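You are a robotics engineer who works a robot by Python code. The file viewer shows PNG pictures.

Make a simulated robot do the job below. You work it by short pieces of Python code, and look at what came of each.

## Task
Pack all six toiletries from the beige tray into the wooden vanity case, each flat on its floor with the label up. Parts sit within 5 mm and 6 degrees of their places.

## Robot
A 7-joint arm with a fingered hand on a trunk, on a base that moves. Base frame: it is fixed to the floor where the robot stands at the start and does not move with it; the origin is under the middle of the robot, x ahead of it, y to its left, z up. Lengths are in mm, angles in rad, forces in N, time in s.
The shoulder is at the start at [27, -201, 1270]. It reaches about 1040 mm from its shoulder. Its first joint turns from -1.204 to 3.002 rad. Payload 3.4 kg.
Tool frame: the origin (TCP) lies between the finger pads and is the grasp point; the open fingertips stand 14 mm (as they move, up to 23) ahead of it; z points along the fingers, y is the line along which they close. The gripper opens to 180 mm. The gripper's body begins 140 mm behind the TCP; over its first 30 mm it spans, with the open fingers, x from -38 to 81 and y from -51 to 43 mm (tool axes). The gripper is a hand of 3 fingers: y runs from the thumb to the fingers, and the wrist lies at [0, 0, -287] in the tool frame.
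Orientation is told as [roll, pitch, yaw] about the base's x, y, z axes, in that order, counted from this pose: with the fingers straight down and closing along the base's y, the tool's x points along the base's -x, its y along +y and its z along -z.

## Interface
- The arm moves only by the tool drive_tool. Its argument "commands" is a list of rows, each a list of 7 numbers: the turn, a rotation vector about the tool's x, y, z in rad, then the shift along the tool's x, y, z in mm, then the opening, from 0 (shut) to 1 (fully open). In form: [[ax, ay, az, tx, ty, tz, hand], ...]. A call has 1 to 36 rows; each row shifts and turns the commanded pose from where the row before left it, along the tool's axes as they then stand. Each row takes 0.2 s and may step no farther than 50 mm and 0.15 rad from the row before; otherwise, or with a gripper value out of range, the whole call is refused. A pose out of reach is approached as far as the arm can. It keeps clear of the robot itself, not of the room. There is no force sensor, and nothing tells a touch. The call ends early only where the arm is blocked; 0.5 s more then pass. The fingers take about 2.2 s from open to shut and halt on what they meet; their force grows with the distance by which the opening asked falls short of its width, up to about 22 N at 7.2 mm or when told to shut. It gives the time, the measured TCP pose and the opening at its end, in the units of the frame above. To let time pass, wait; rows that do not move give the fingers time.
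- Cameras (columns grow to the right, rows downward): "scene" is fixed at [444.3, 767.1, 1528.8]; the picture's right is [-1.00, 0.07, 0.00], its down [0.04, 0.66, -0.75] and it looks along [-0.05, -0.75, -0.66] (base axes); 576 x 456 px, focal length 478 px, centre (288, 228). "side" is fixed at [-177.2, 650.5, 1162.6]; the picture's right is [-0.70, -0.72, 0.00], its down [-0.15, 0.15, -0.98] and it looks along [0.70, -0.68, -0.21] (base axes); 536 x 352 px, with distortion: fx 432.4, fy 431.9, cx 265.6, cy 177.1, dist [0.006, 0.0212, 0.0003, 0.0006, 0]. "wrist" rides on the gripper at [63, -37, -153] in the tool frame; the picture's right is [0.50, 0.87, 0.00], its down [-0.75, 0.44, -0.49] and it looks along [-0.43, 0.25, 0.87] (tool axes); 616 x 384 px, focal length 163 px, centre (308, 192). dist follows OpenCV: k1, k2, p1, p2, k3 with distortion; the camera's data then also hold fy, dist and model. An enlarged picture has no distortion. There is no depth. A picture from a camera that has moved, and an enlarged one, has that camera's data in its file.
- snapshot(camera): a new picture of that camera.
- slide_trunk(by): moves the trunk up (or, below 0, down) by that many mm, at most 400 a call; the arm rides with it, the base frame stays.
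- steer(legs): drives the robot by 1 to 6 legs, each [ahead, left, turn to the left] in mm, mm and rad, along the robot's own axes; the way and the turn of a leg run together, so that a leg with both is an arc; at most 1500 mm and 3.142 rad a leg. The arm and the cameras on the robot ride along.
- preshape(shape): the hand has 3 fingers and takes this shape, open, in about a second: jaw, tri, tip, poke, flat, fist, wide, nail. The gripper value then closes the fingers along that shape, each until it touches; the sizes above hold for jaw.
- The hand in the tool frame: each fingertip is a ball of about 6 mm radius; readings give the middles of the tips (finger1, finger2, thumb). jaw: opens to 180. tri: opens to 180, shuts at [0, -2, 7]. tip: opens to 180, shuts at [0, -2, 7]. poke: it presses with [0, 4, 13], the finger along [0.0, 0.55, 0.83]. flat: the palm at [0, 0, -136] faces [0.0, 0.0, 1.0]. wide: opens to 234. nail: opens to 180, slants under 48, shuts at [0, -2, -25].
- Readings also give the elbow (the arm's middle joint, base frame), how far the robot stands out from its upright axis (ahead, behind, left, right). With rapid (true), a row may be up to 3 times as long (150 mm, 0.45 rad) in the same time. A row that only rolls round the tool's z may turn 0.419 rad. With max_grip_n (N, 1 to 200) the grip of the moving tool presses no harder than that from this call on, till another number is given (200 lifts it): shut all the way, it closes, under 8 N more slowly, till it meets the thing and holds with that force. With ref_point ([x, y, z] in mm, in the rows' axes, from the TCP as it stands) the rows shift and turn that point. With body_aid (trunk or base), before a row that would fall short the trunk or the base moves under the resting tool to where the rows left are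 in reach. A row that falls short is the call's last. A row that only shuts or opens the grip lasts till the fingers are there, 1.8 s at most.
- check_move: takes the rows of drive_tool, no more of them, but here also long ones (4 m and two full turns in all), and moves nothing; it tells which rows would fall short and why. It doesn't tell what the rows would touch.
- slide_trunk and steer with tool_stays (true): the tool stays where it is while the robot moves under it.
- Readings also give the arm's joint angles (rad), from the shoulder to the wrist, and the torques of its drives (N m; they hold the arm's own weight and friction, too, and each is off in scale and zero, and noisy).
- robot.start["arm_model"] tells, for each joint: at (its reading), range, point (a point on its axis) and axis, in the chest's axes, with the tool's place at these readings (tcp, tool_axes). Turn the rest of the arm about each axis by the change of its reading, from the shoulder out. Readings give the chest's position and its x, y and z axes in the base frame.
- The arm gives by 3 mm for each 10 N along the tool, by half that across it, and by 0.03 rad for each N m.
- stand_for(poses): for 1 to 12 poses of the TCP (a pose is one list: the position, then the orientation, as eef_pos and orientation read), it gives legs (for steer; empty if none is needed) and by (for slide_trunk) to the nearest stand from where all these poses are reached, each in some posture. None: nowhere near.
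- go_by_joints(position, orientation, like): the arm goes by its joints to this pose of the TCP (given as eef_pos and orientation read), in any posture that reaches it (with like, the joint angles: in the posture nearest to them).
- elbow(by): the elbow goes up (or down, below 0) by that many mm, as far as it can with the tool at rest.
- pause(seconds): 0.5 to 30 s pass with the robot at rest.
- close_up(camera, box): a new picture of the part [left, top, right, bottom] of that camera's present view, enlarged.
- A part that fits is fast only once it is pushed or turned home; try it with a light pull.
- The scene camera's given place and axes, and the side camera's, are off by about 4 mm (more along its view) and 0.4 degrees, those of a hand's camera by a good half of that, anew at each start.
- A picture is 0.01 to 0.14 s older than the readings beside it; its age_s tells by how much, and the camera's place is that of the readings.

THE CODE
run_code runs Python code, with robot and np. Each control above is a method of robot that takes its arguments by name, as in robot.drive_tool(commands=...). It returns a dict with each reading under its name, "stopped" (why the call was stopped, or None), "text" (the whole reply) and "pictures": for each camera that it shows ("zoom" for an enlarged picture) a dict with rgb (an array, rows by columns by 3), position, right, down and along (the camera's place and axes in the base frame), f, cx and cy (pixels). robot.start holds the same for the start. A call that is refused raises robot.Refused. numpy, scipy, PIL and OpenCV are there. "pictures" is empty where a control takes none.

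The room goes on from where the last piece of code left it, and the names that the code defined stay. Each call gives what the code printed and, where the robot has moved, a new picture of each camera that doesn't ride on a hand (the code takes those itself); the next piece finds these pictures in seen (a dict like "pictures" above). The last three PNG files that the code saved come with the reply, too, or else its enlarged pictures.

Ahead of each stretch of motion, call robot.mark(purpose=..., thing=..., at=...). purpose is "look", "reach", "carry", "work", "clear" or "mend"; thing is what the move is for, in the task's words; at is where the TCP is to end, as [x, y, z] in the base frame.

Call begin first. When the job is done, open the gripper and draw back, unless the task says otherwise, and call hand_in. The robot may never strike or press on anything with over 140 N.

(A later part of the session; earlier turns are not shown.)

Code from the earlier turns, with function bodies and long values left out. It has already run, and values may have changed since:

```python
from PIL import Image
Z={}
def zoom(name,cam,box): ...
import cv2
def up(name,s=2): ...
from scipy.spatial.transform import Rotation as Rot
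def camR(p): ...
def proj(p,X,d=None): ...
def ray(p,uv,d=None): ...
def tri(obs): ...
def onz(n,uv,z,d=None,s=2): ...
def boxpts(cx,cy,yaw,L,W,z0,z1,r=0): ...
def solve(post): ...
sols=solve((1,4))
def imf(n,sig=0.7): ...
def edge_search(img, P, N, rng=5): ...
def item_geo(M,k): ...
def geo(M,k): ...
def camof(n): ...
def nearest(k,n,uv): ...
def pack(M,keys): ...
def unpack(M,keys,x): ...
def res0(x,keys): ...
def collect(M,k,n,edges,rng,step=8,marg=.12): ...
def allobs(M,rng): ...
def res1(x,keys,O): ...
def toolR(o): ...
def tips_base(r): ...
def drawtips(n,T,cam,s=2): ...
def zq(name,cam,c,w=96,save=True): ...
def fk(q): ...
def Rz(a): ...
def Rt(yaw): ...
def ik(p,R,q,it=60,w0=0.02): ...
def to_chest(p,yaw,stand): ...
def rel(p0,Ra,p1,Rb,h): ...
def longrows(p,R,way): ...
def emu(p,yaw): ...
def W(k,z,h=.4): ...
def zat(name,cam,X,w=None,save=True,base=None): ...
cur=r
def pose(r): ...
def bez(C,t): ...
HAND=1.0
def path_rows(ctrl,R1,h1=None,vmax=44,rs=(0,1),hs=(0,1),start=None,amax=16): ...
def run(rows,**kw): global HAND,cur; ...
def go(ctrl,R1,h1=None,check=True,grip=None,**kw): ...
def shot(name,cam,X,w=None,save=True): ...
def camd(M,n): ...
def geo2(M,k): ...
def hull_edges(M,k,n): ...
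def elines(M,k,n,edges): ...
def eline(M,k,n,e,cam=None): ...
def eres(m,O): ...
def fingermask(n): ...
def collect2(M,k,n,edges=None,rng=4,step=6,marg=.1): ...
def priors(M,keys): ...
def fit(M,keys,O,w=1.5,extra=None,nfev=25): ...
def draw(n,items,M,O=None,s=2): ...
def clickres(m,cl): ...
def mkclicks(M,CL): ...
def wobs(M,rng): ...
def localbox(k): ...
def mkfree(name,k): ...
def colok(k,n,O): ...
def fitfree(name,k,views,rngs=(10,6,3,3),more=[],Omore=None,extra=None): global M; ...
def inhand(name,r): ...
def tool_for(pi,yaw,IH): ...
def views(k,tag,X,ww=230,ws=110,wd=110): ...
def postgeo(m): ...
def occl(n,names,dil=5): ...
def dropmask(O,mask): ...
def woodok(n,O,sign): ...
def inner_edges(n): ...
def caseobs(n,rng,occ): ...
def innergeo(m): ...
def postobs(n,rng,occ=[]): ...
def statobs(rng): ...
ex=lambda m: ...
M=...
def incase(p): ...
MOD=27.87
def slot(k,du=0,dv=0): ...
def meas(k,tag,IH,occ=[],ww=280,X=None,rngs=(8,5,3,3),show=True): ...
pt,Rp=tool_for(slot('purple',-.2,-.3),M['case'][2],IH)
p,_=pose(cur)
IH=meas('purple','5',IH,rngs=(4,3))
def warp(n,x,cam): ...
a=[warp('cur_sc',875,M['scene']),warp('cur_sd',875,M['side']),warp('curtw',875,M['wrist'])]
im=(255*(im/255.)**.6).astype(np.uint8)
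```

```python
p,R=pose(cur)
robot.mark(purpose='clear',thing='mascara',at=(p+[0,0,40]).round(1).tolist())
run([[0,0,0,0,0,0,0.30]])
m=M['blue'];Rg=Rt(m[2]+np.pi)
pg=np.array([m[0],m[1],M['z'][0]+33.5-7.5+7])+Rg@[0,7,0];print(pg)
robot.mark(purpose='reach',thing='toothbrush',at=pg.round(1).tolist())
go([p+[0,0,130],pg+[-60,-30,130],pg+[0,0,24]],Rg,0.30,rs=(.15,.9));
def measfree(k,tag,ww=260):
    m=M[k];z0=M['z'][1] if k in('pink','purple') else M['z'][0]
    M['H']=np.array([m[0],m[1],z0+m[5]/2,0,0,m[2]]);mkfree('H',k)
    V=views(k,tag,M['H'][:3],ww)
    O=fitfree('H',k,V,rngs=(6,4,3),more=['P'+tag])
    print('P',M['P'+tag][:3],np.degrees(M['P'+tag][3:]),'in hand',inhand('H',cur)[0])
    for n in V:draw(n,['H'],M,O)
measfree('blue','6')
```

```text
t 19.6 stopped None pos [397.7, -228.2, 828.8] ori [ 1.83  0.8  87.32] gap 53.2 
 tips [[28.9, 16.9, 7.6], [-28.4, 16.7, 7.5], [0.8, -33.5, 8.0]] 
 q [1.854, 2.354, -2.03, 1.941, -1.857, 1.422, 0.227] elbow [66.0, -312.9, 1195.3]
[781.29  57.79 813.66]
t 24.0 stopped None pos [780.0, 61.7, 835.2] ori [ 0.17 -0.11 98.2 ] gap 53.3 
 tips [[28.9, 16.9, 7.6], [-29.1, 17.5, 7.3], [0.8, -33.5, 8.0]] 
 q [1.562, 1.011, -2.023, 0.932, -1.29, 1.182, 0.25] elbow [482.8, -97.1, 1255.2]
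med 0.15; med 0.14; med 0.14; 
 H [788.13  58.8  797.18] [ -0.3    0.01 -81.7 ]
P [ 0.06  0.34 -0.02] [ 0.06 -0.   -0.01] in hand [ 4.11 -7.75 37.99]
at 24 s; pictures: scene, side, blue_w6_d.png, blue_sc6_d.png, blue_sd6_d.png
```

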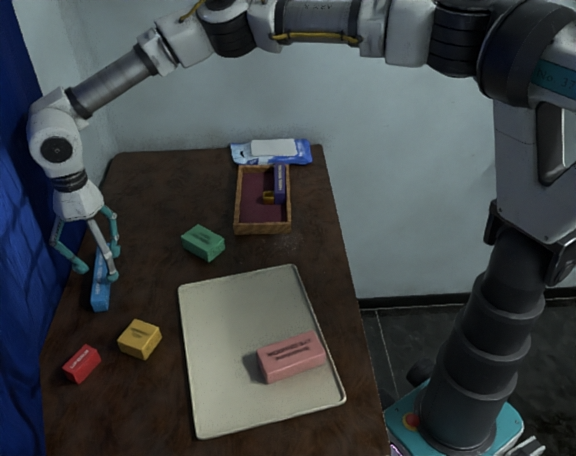

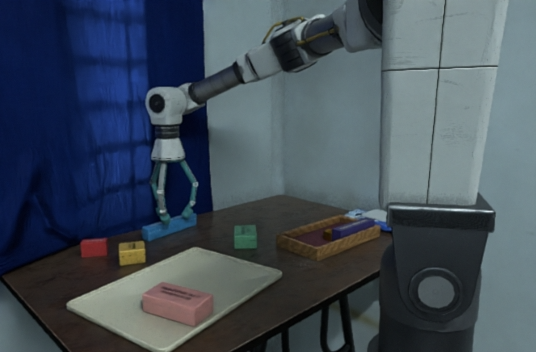

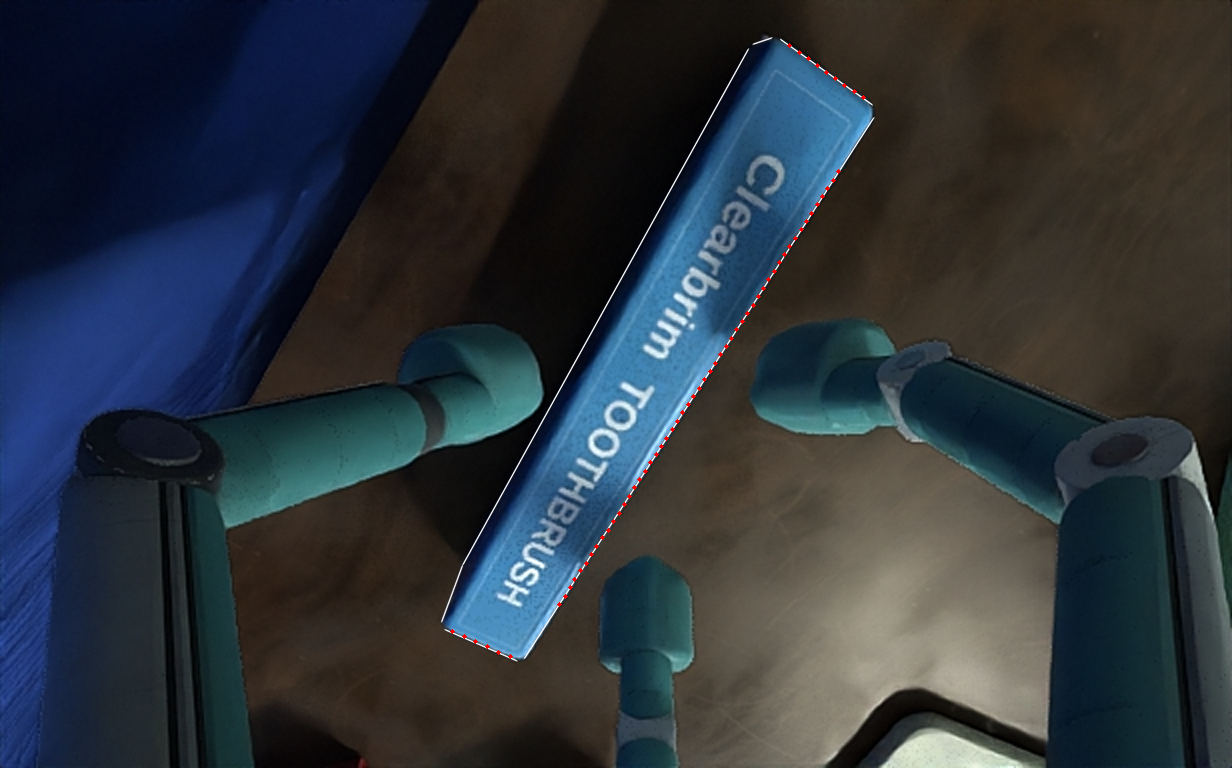

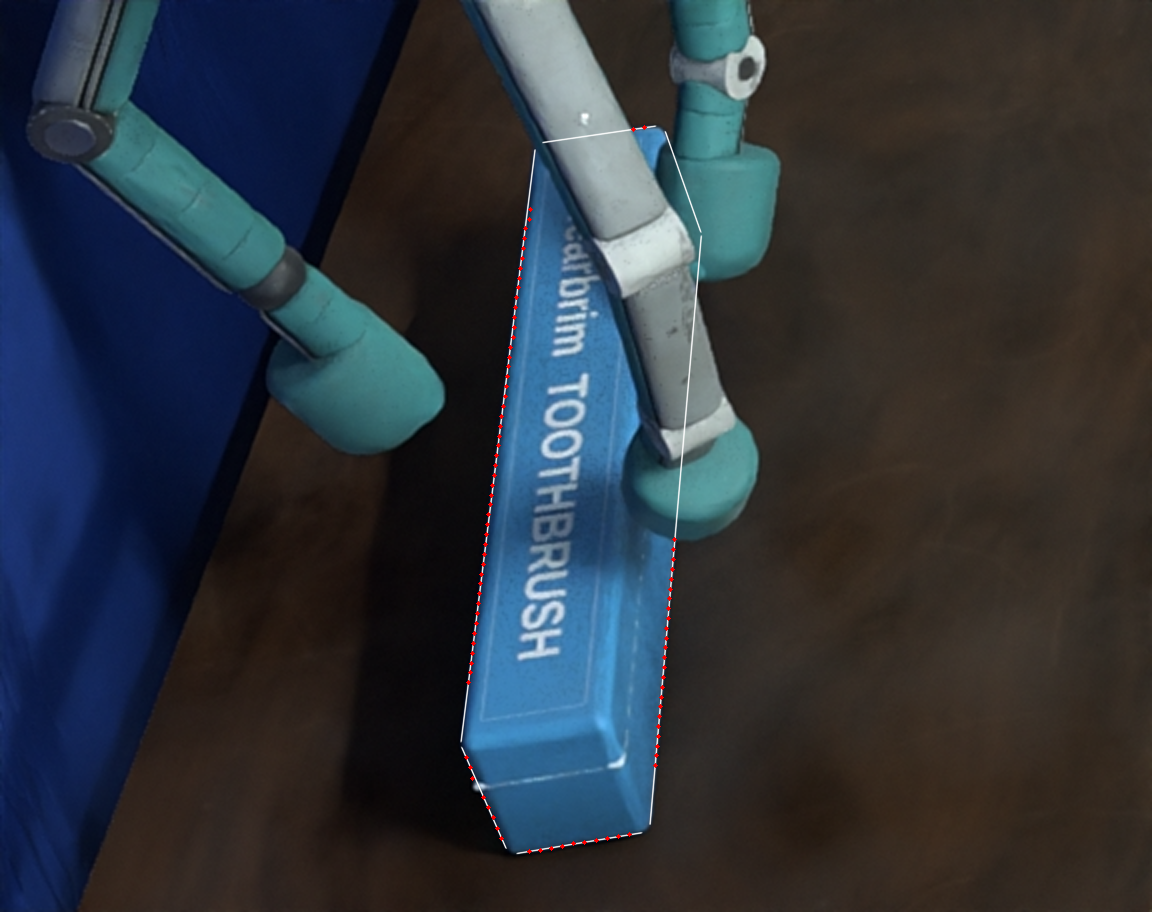

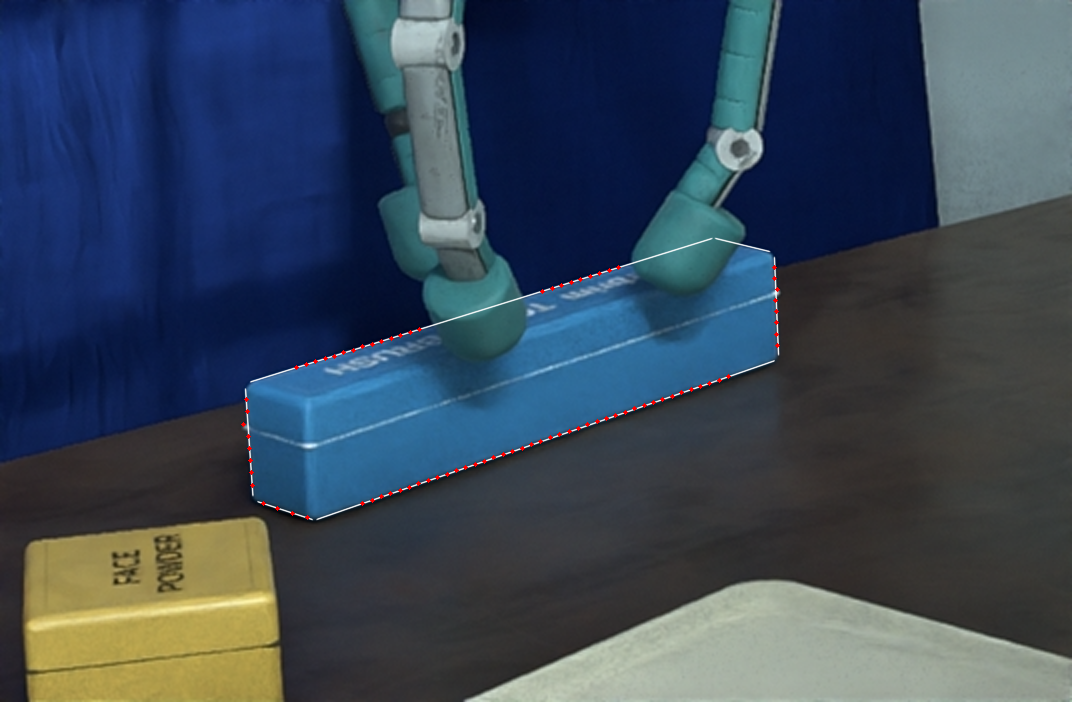

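```python
p,R=pose(cur)
go([np.r_[pg[:2],p[2]-6],pg],Rg,0.30,amax=7);
run([[0,0,0,0,0,0,0.18],[0,0,0,0,0,0,0.18],[0,0,0,0,0,0,0.18]],max_grip_n=12)
M['H'][5]+=np.pi;IH=inhand('H',cur);
def meas0(k,tag,IH,ww=260,rngs=(6,4,3)):
    p,R=pose(cur);M['H']=np.r_[p+R@IH[0],Rot.from_matrix(R@IH[1]).as_euler('xyz')];mkfree('H',k)
    V=views(k,tag,M['H'][:3],ww)
    O=fitfree('H',k,V,rngs=rngs,more=['P'+tag]);IH=inhand('H',cur)
    print('P',M['P'+tag][:3],'in hand',IH[0])
    for n in V:draw(n,['H'],M,O)
    return IH
IH=meas0('blue','7',IH)
```

```text
t 25.2 stopped None pos [781.9, 57.1, 814.1] ori [ 0.17 -0.11 98.2 ] gap 53.3 
 tips [[28.9, 16.9, 7.6], [-29.1, 17.5, 7.3], [0.8, -33.5, 8.0]] 
 q [1.513, 0.997, -2.014, 0.895, -1.272, 1.15, 0.225] elbow [482.2, -91.6, 1243.6]
t 27.9 stopped None pos [781.7, 56.6, 813.5] ori [ 0.17  0.   98.72] gap 35.2 
 tips [[16.5, 10.1, 5.9], [-16.6, 9.6, 6.0], [0.2, -23.7, 6.3]] 
 q [1.51, 0.997, -2.012, 0.89, -1.271, 1.15, 0.211] elbow [483.9, -91.1, 1242.7]
med 0.16; med 0.15; med 0.15; 
 H [787.8  58.5 797.3] [ 1.05 -0.02 98.44]
P [ 0.19 -0.12 -0.26] in hand [-0.95 -6.37 16.18]
at 28 s; pictures: scene, side, blue_w7_d.png, blue_sc7_d.png, blue_sd7_d.png
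```

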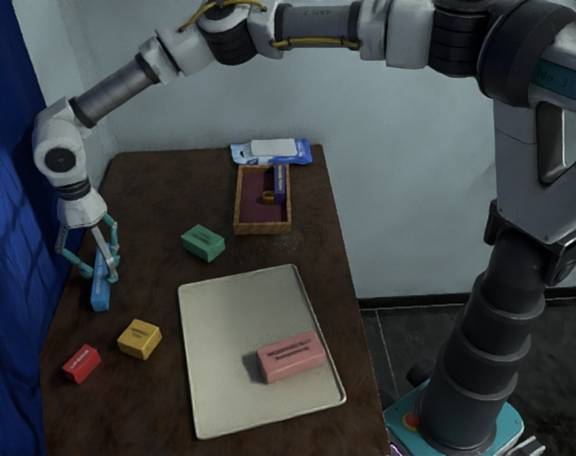

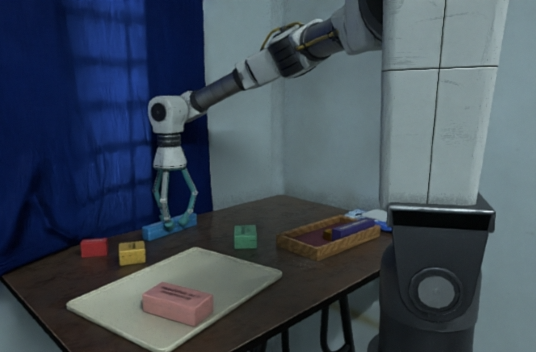

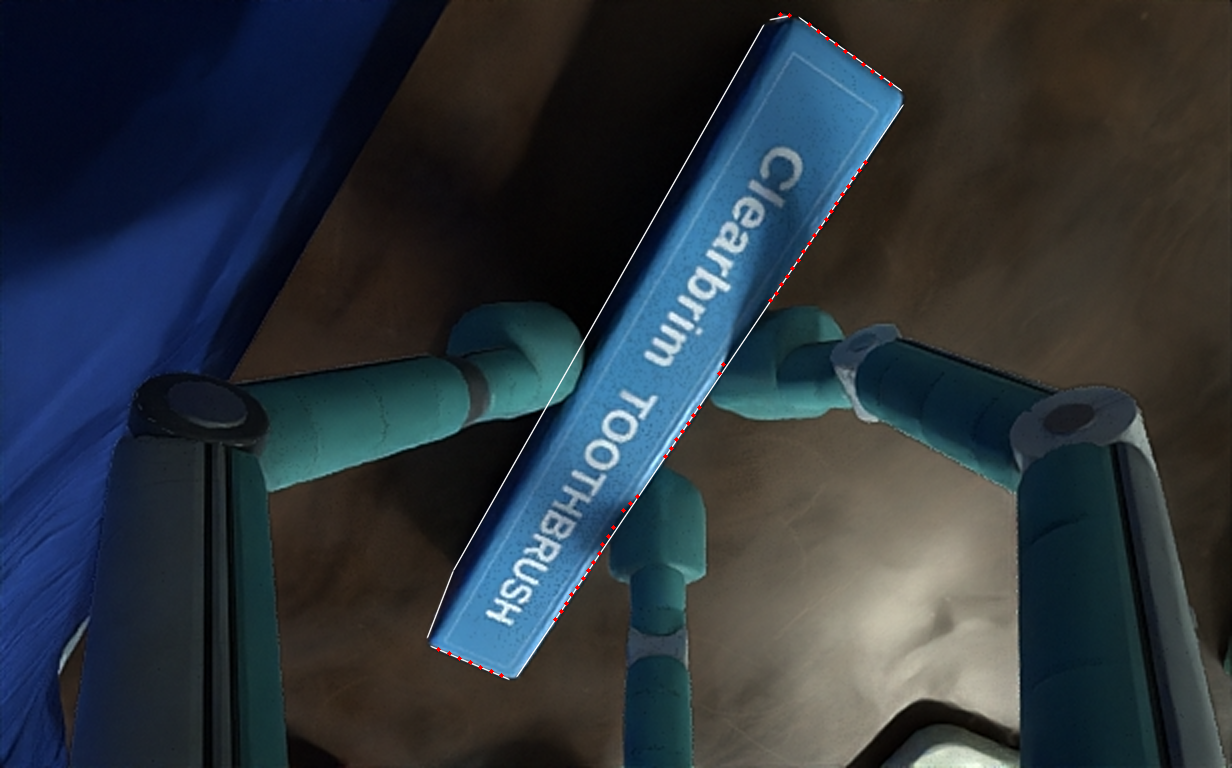

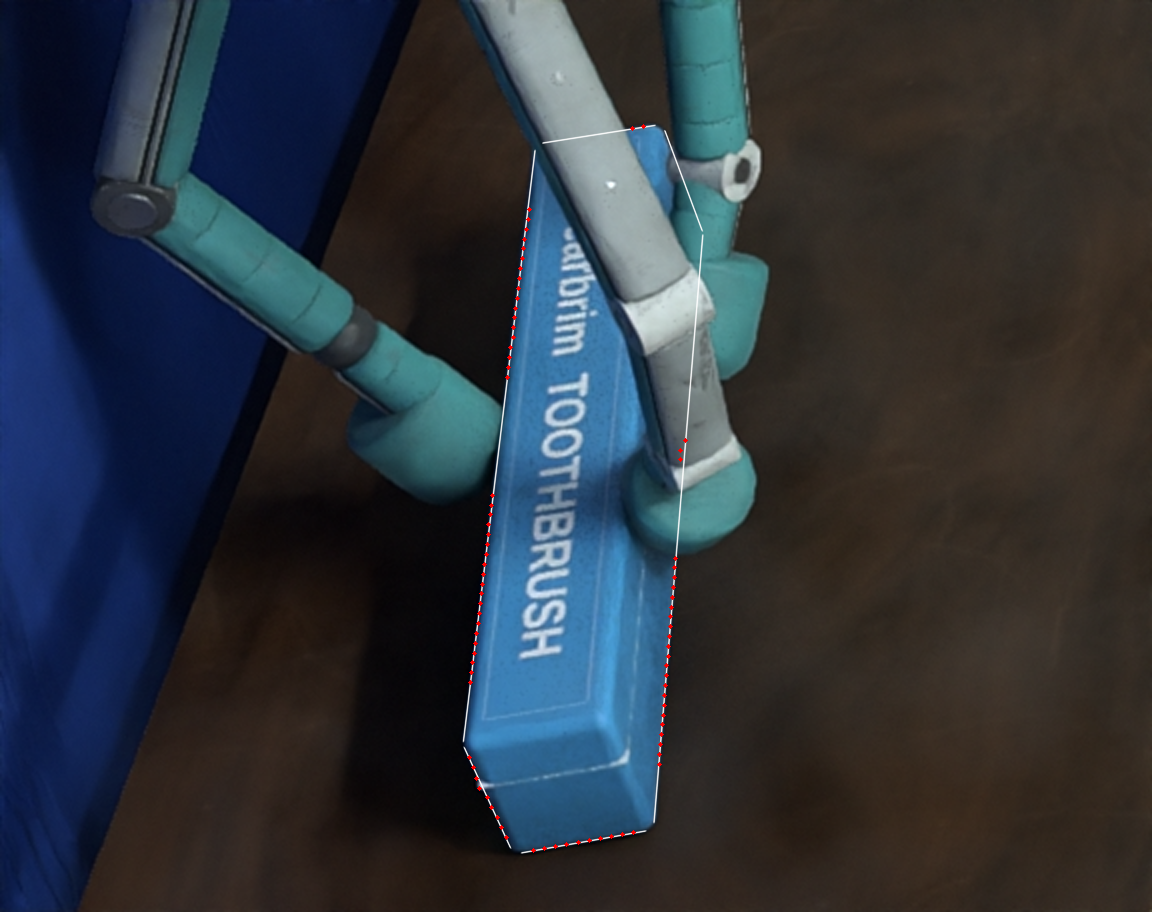

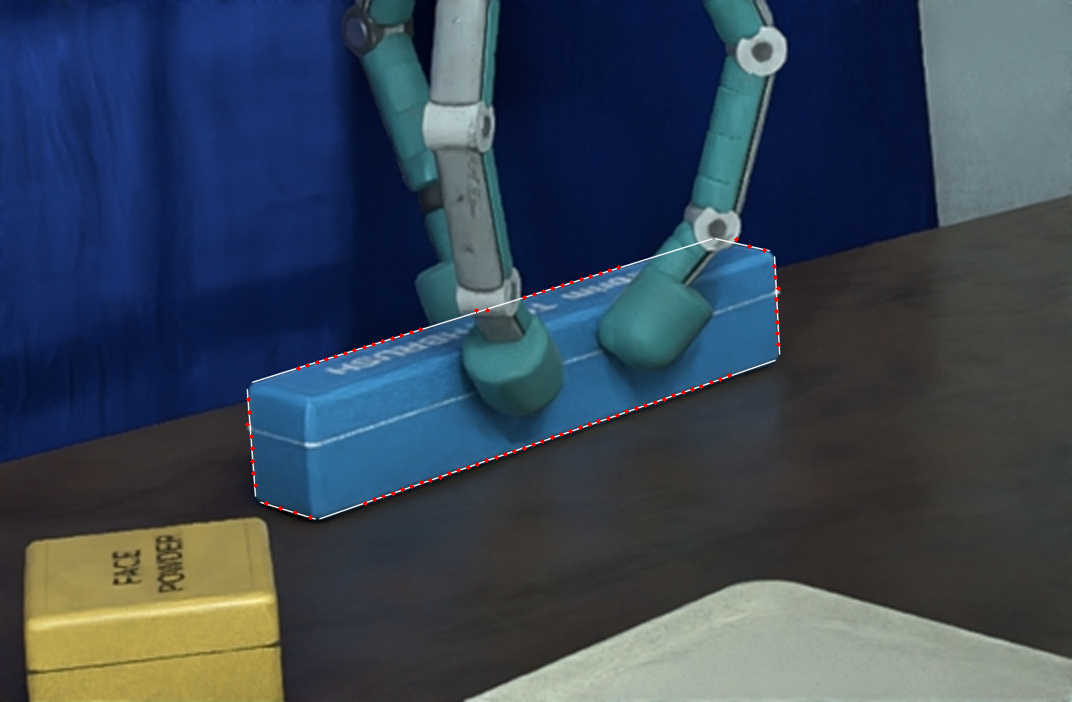

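```python
pt,Rp=tool_for(slot('blue',-.2,.3),M['case'][2],IH);print(pt)
robot.mark(purpose='carry',thing='toothbrush',at=pt.round(1).tolist())
p,_=pose(cur)
go([p+[-15,0,110],pt+[0,0,120],pt+[0,0,28]],Rt(M['case'][2]),None,vmax=38,amax=11,rs=(.15,.85));
def placed(k,name=None):
    M['L'+k]=np.r_[slot(k),0,0,M['case'][2]] if name is None else M[name].copy();mkfree('L'+k,k)
placed('purple')
IH=meas('blue','8',IH,occ=['Lpurple'])
```

```text
[ 482.69 -217.2   823.85]
t 32.7 stopped None pos [483.4, -217.3, 852.4] ori [ 0.    0.06 87.66] gap 33.5 
 tips [[16.6, 10.6, 6.5], [-15.4, 10.6, 6.0], [-0.6, -24.6, 7.7]] 
 q [1.808, 2.129, -2.002, 1.794, -1.749, 1.356, 0.272] elbow [150.6, -322.6, 1226.0]
med 0.27; med 0.25; med 0.24; med 0.24; 
 H [ 491.   -215.5   833.87] [ 0.43  0.62 87.42]
P [-0.27  0.1   0.08] [0.01 0.04 0.03] in hand [-2.12 -7.52 18.53]
off slot u,v [0.85 1.92] dz 26.101218990753864 dyaw -0.24744023046643093
at 33 s; pictures: scene, side, blue_w8_d.png, blue_sc8_d.png, blue_sd8_d.png
```

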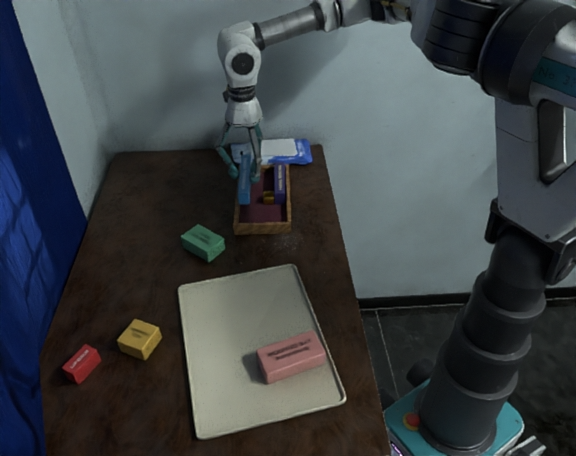

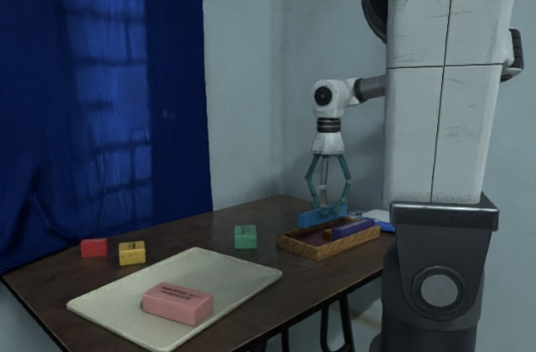

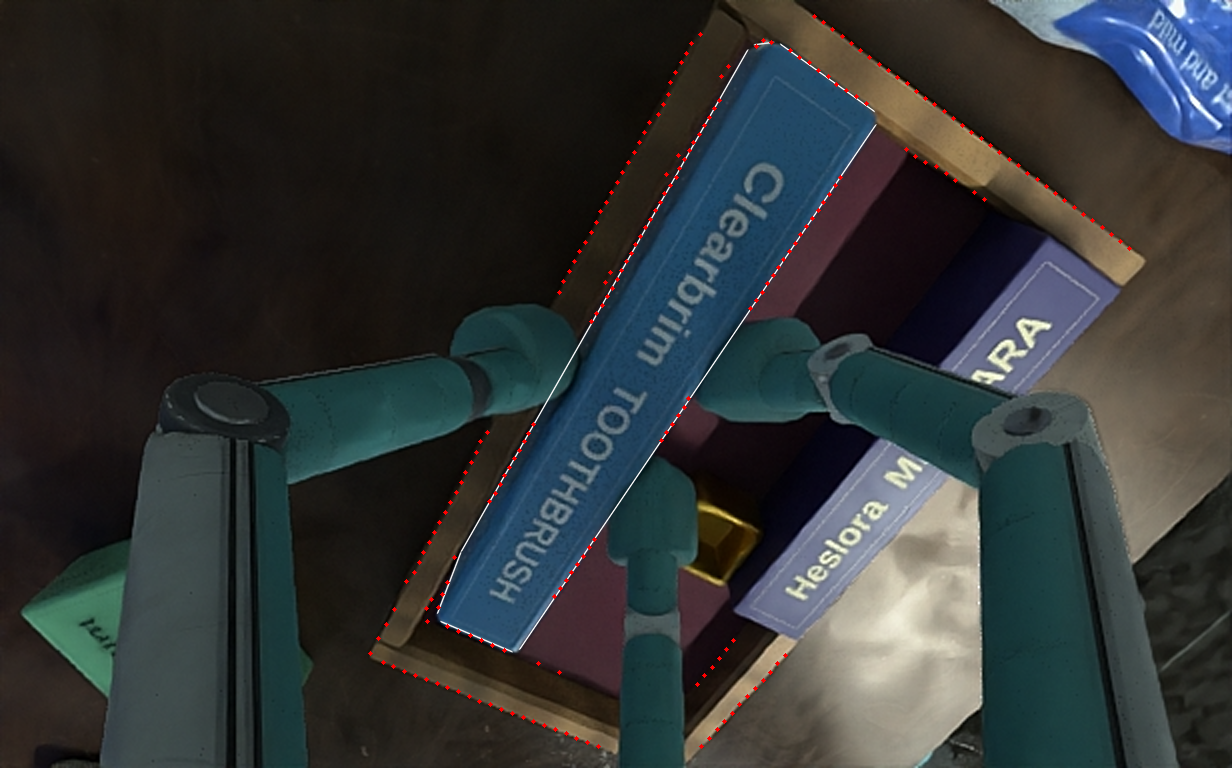

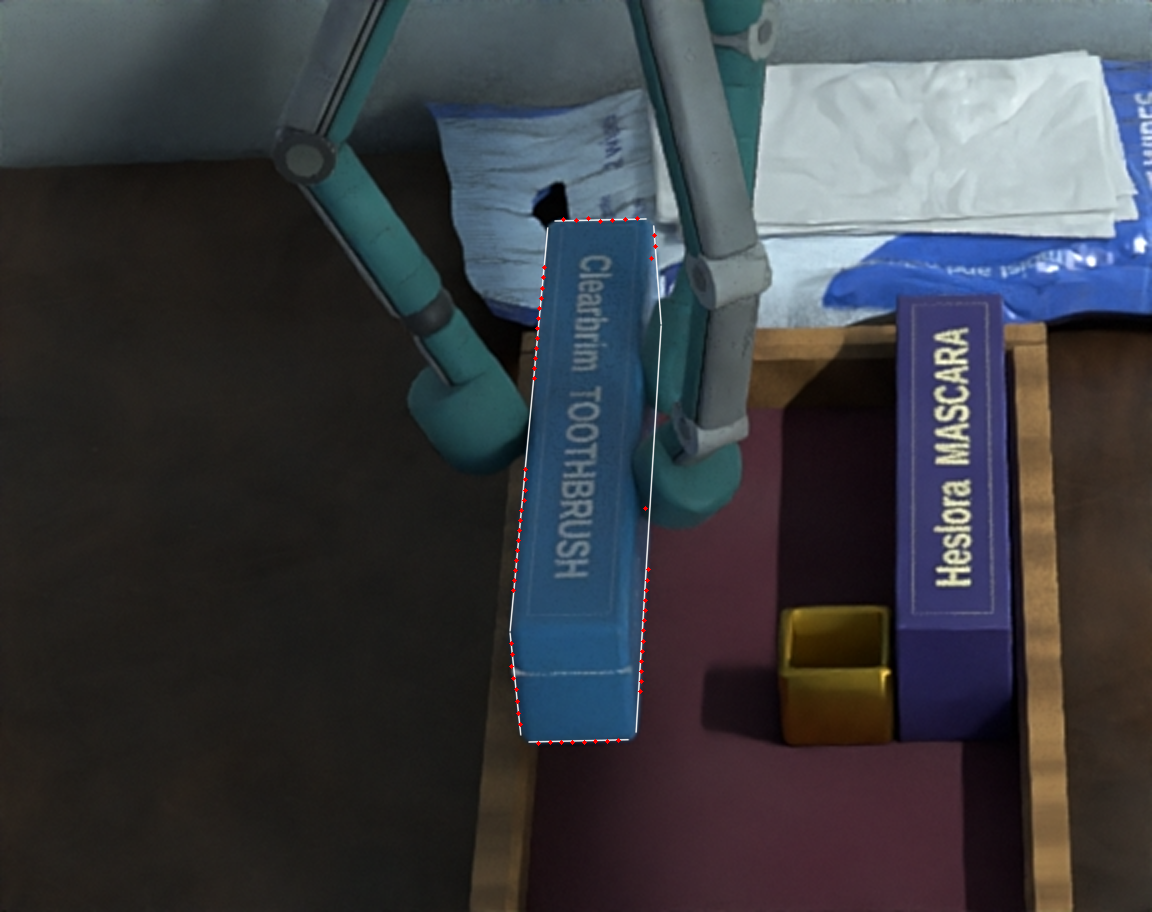

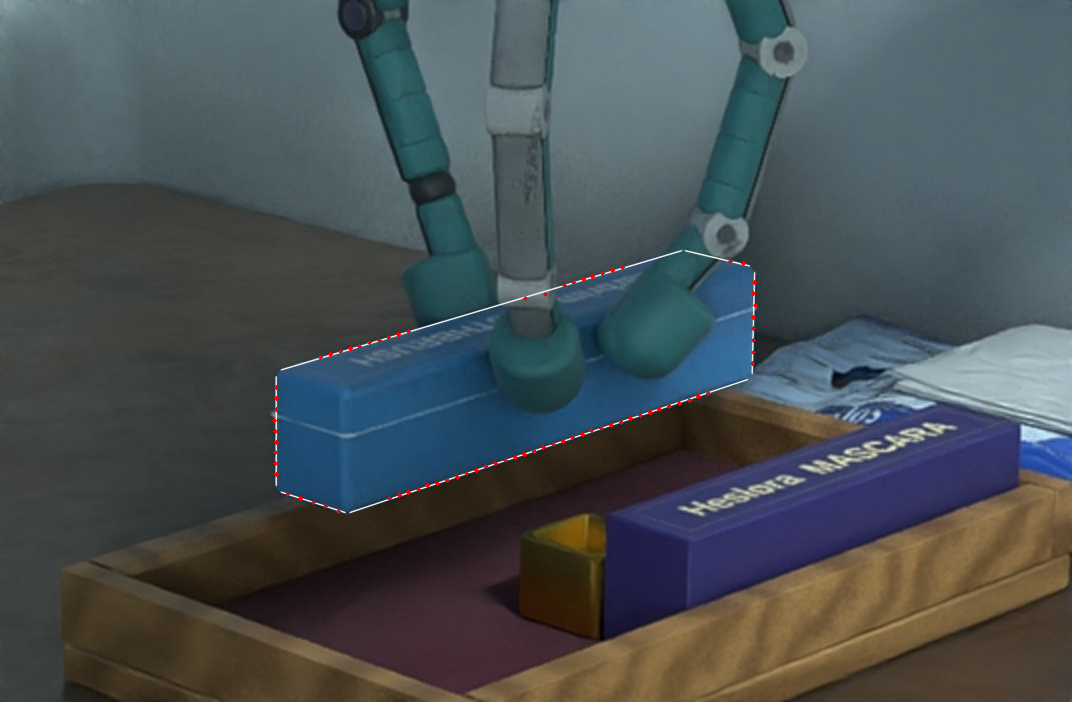

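```python
pt,Rp=tool_for(slot('blue',-.3,.3),M['case'][2],IH);p,_=pose(cur)
go([np.r_[pt[:2],p[2]-2],np.r_[pt[:2],p[2]-4],pt+[0,0,2.5]],Rp,None,vmax=6,amax=3,rs=(0,.35));
IH=meas('blue','9',IH,occ=['Lpurple'],rngs=(4,3))
```

```text
t 34.7 stopped None pos [479.6, -219.2, 829.7] ori [-0.57 -0.46 87.72] gap 33.6 
 tips [[16.0, 11.5, 6.1], [-15.5, 12.2, 5.6], [-0.6, -24.6, 7.7]] 
 q [1.826, 2.135, -2.068, 1.773, -1.761, 1.293, 0.258] elbow [142.4, -322.2, 1221.3]
med 0.33; med 0.32; 
 H [ 488.42 -217.05  810.45] [ 1.49  0.16 87.42]
P [-0.67 -0.52 -0.74] [-0.08  0.1   0.04] in hand [-2.35 -8.54 19.36]
off slot u,v [-0.79 -0.59] dz 2.6805953798193514 dyaw -0.2448846000736964
at 35 s; pictures: scene, side, blue_w9_d.png, blue_sc9_d.png, blue_sd9_d.png
```

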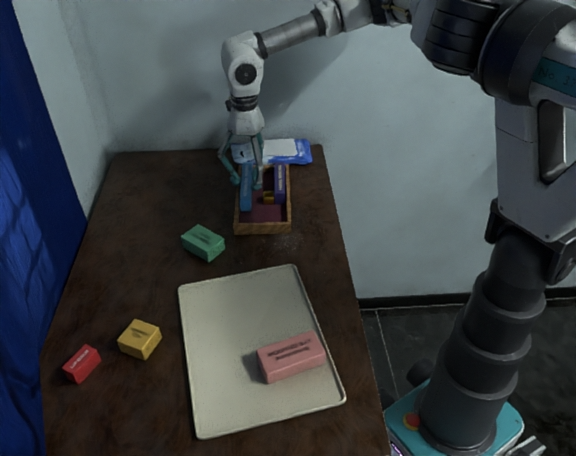

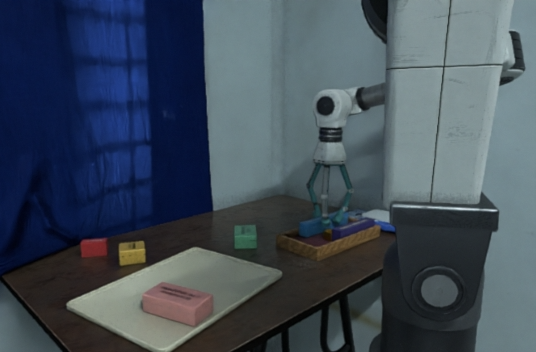

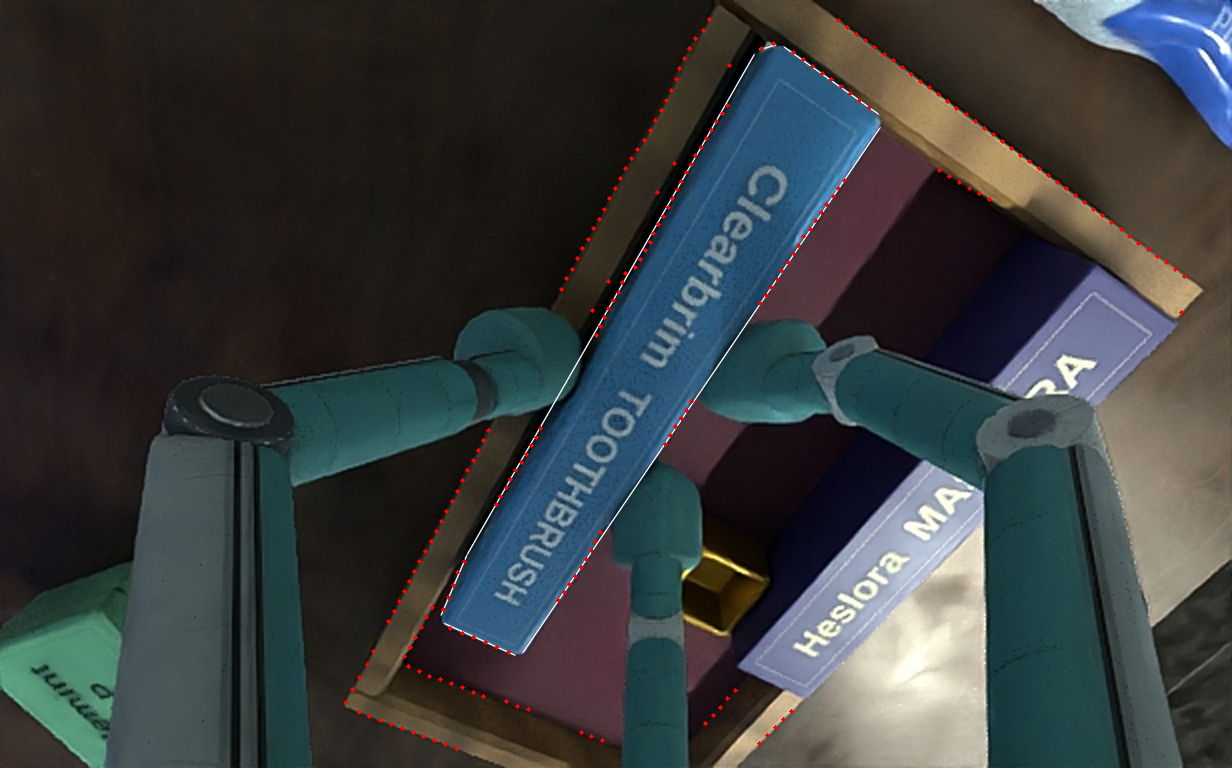

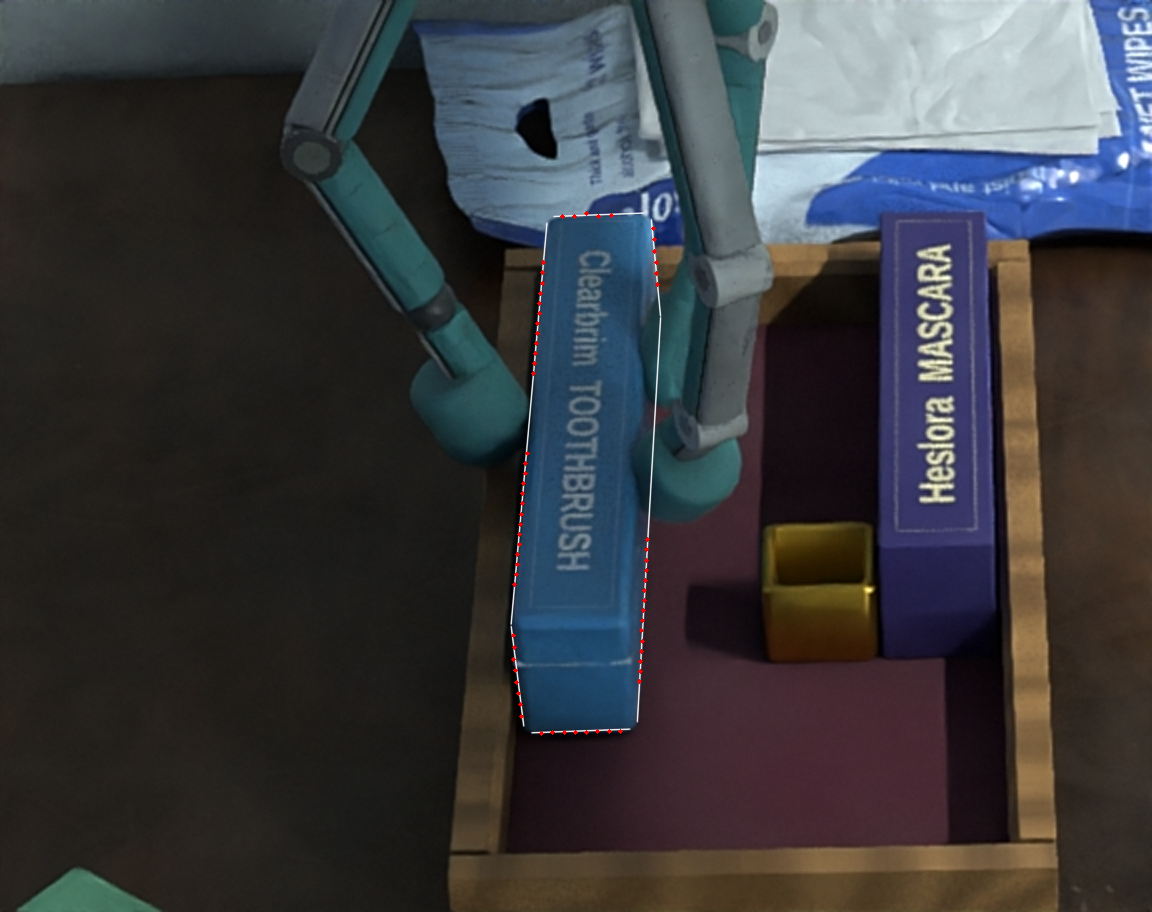

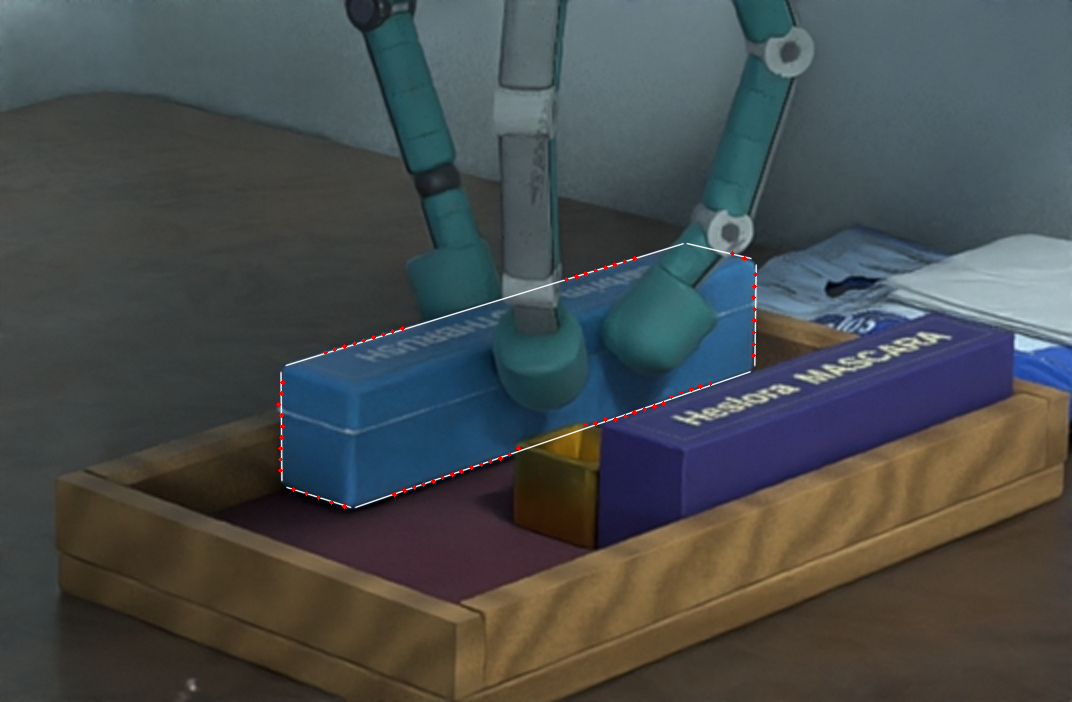

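```python
def shift(d,h=None,n=1):
    p,R=pose(cur);return [[0,0,0,*map(float,R.T@np.array(d,float)/n),HAND if h is None else h]]*n
run(shift([1.5,0,-2.2],n=2))
def measplaced(k,tag,occ=[],cams=('scene','side'),rngs=(5,3,3),flat=True,show=True):
    name='L'+k;V=[];M['P'+tag]=M.get('P'+tag,np.zeros(6))
    for cam in cams:
        n=f"{name}_{dict(scene='sc',side='sd',wrist='w')[cam]}{tag}";shot(n,cam,M[name][:3],{'scene':96,'side':90,'wrist':260}[cam],False);V.append(n)
    z=slot(k)[2]
    ex=(lambda m:np.r_[(m[name][2]-z)*5,m[name][3:5]*500]) if flat else None
    for rng in rngs:
        O=[]
        for n in V:
            o=colok(k,n,collect2(M,name,n,None,rng));O+=o
        M.update(fit(M,[name],O,extra=ex,nfev=15))
    print('\n',k,'off slot u,v',incase(M[name])-incase(slot(k)),'dz',round(M[name][2]-z,2),'tilt',np.degrees(M[name][3:5]),'dyaw',round((np.degrees(M[name][5]-M['case'][2])+45)%90-45,2))
    if show:
        for n in V:draw(n,[name],M,O)
measplaced('purple','10',show=False)
IH=meas('blue','10',IH,occ=['Lpurple'],rngs=(3,3),show=False)
```

```text
t 35.7 stopped None pos [481.5, -218.6, 827.2] ori [-0.57 -0.46 87.72] gap 34.3 
 tips [[16.0, 11.5, 6.1], [-15.5, 12.2, 5.6], [-0.6, -24.6, 7.7]] 
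 q [1.826, 2.131, -2.075, 1.768, -1.759, 1.288, 0.258] elbow [146.6, -321.3, 1218.7]
med 0.54; med 0.48; med 0.48; 
 purple off slot u,v [-0.99 -0.19] dz 0.08 tilt [0.01 0.  ] dyaw -0.36
med 0.31; med 0.36; 
 H [ 489.37 -216.61  808.83] [ 1.72  0.01 87.16]
P [-0.56  0.14  0.45] [-0.01  0.1  -0.02] in hand [-2.15 -7.6  18.47]
off slot u,v [-0.32  0.34] dz 1.0603416068836395 dyaw -0.5007728953729682
at 36 s; pictures: scene, side, blue_w10_u.png, blue_sc10_u.png, blue_sd10_u.png
```

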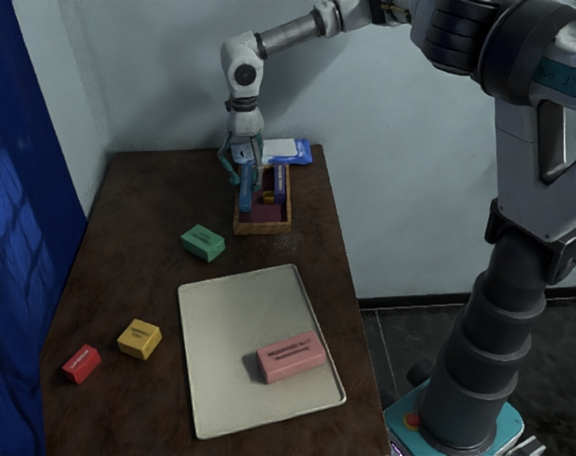

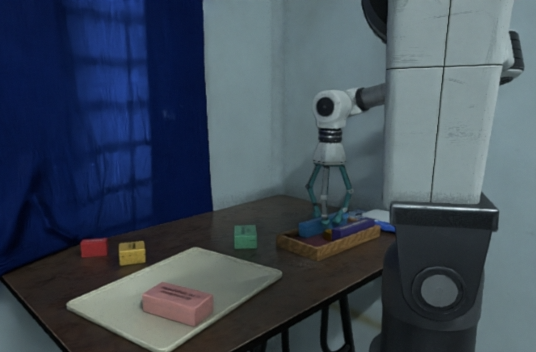

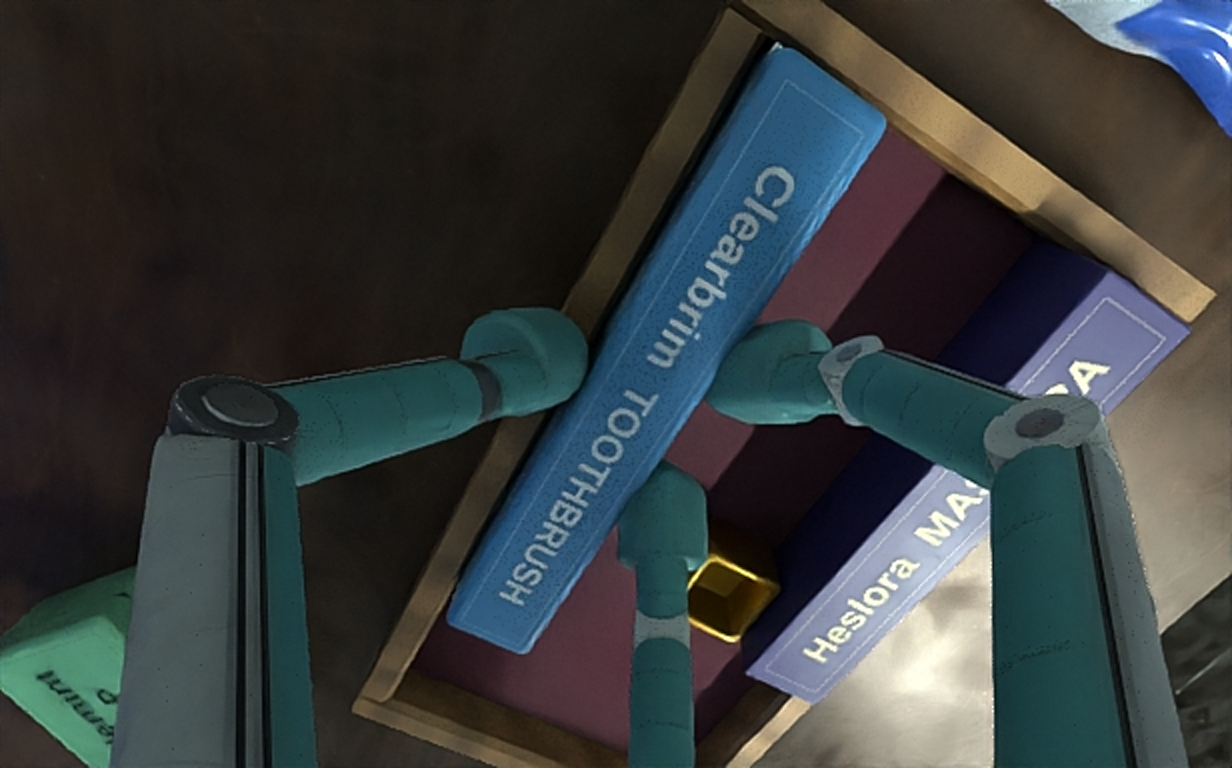

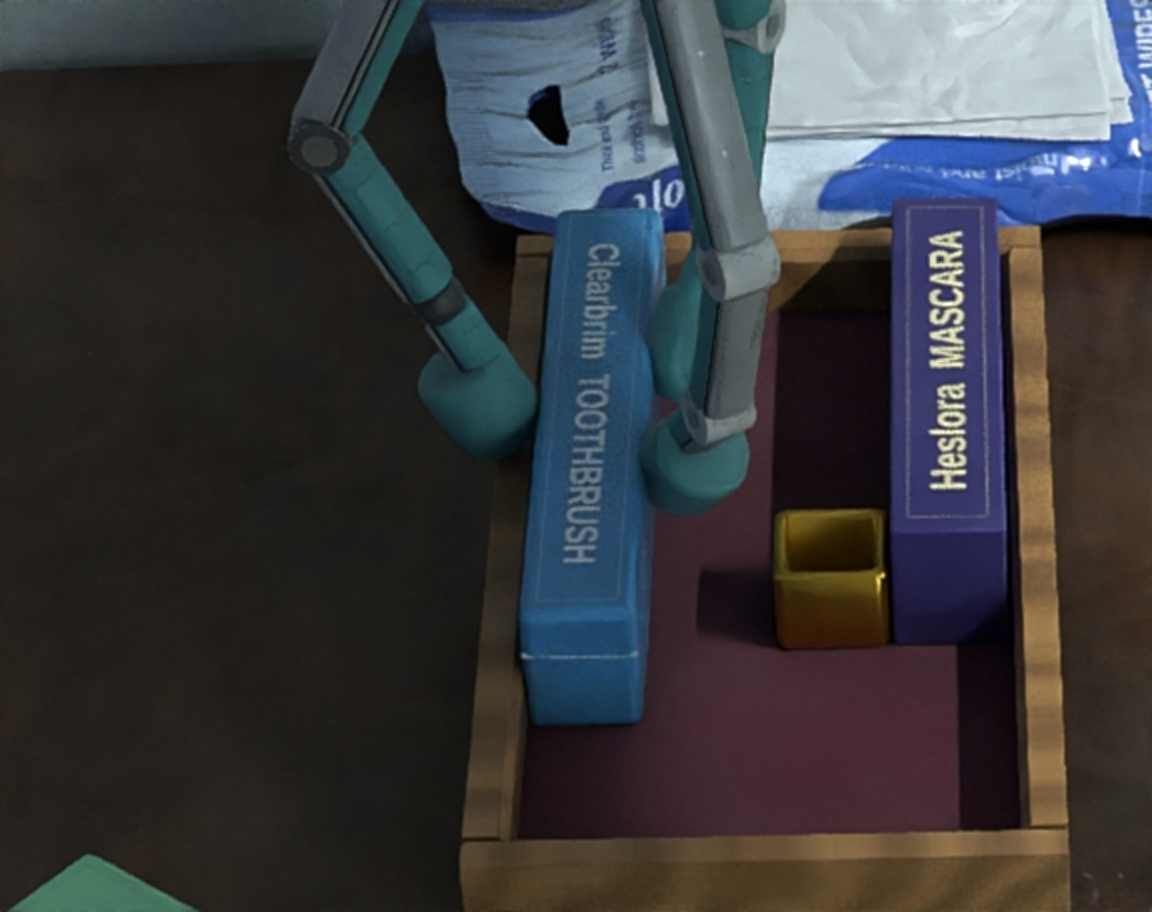

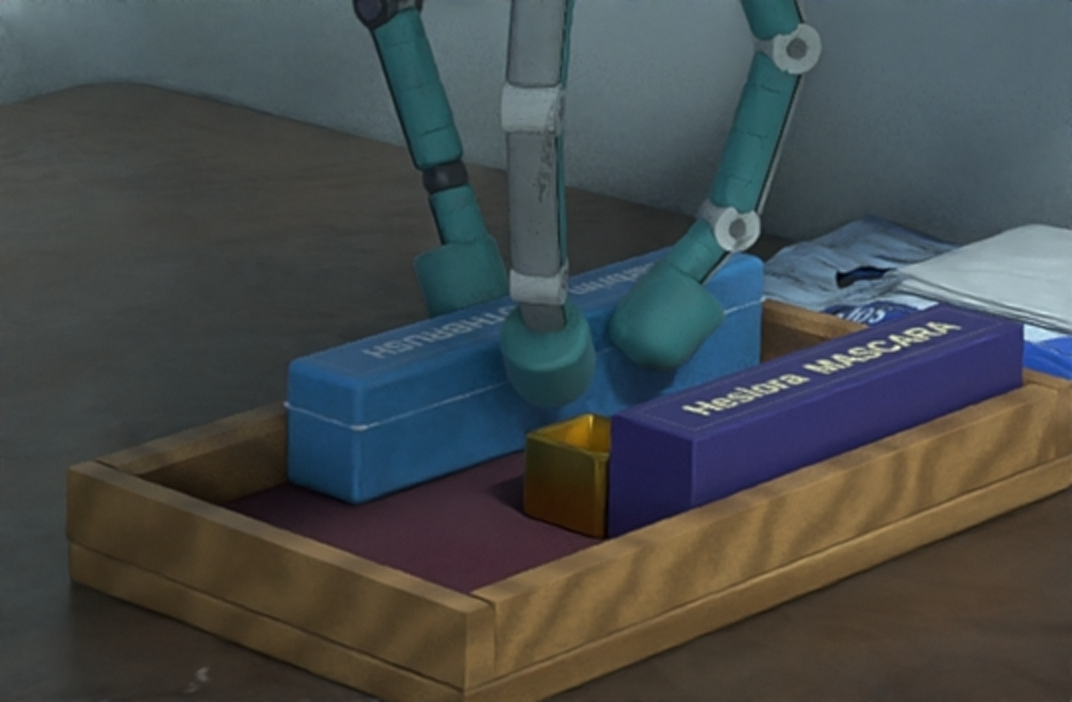

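```python
placed('blue','H')
p,R=pose(cur)
robot.mark(purpose='clear',thing='toothbrush',at=(p+[0,0,40]).round(1).tolist())
run([[0,0,0,0,0,0,0.29]])
m=M['green'];Rg=Rt(m[2])
pg=np.array([m[0],m[1],M['z'][0]+33.3-8+7])+Rg@[0,11.5,0];print(pg)
robot.mark(purpose='reach',thing='soap',at=pg.round(1).tolist())
go([p+[0,0,90],pg+[0,0,110],pg+[0,0,26]],Rg,0.53,rs=(.15,.95),hs=(.25,.85),vmax=36,amax=12);
measplaced('blue','11',show=False)
measfree('green','11',200)
```

```text
t 37.1 stopped None pos [481.4, -218.6, 827.3] ori [-0.57 -0.46 87.72] gap 51.3 
 tips [[28.1, 16.2, 7.2], [-27.4, 15.6, 6.5], [0.0, -32.1, 7.6]] 
 q [1.826, 2.131, -2.075, 1.768, -1.759, 1.288, 0.258] elbow [146.6, -321.3, 1218.7]
[578.81 -36.26 812.96]
t 40.6 stopped None pos [578.6, -35.7, 837.1] ori [  0.29  -0.29 139.4 ] gap 94.4 
 tips [[45.4, 27.4, 6.6], [-45.3, 27.4, 7.4], [-0.2, -53.9, 7.6]] 
 q [1.754, 1.597, -2.103, 1.737, -1.642, 1.21, -0.183] elbow [339.7, -265.0, 1258.2]
med 0.25; med 0.25; med 0.25; 
 blue off slot u,v [-0.46  0.62] dz 0.81 tilt [ 0.09 -0.02] dyaw -0.28
med 0.21; med 0.21; med 0.21; 
 H [586.36 -27.72 796.86] [ -0.     0.13 139.12]
P [-0.47 -0.48  0.17] [-0.07  0.08  0.01] in hand [  0.9  -11.31  40.18]
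at 41 s; pictures: scene, side, green_w11_d.png, green_sc11_d.png, green_sd11_d.png
```

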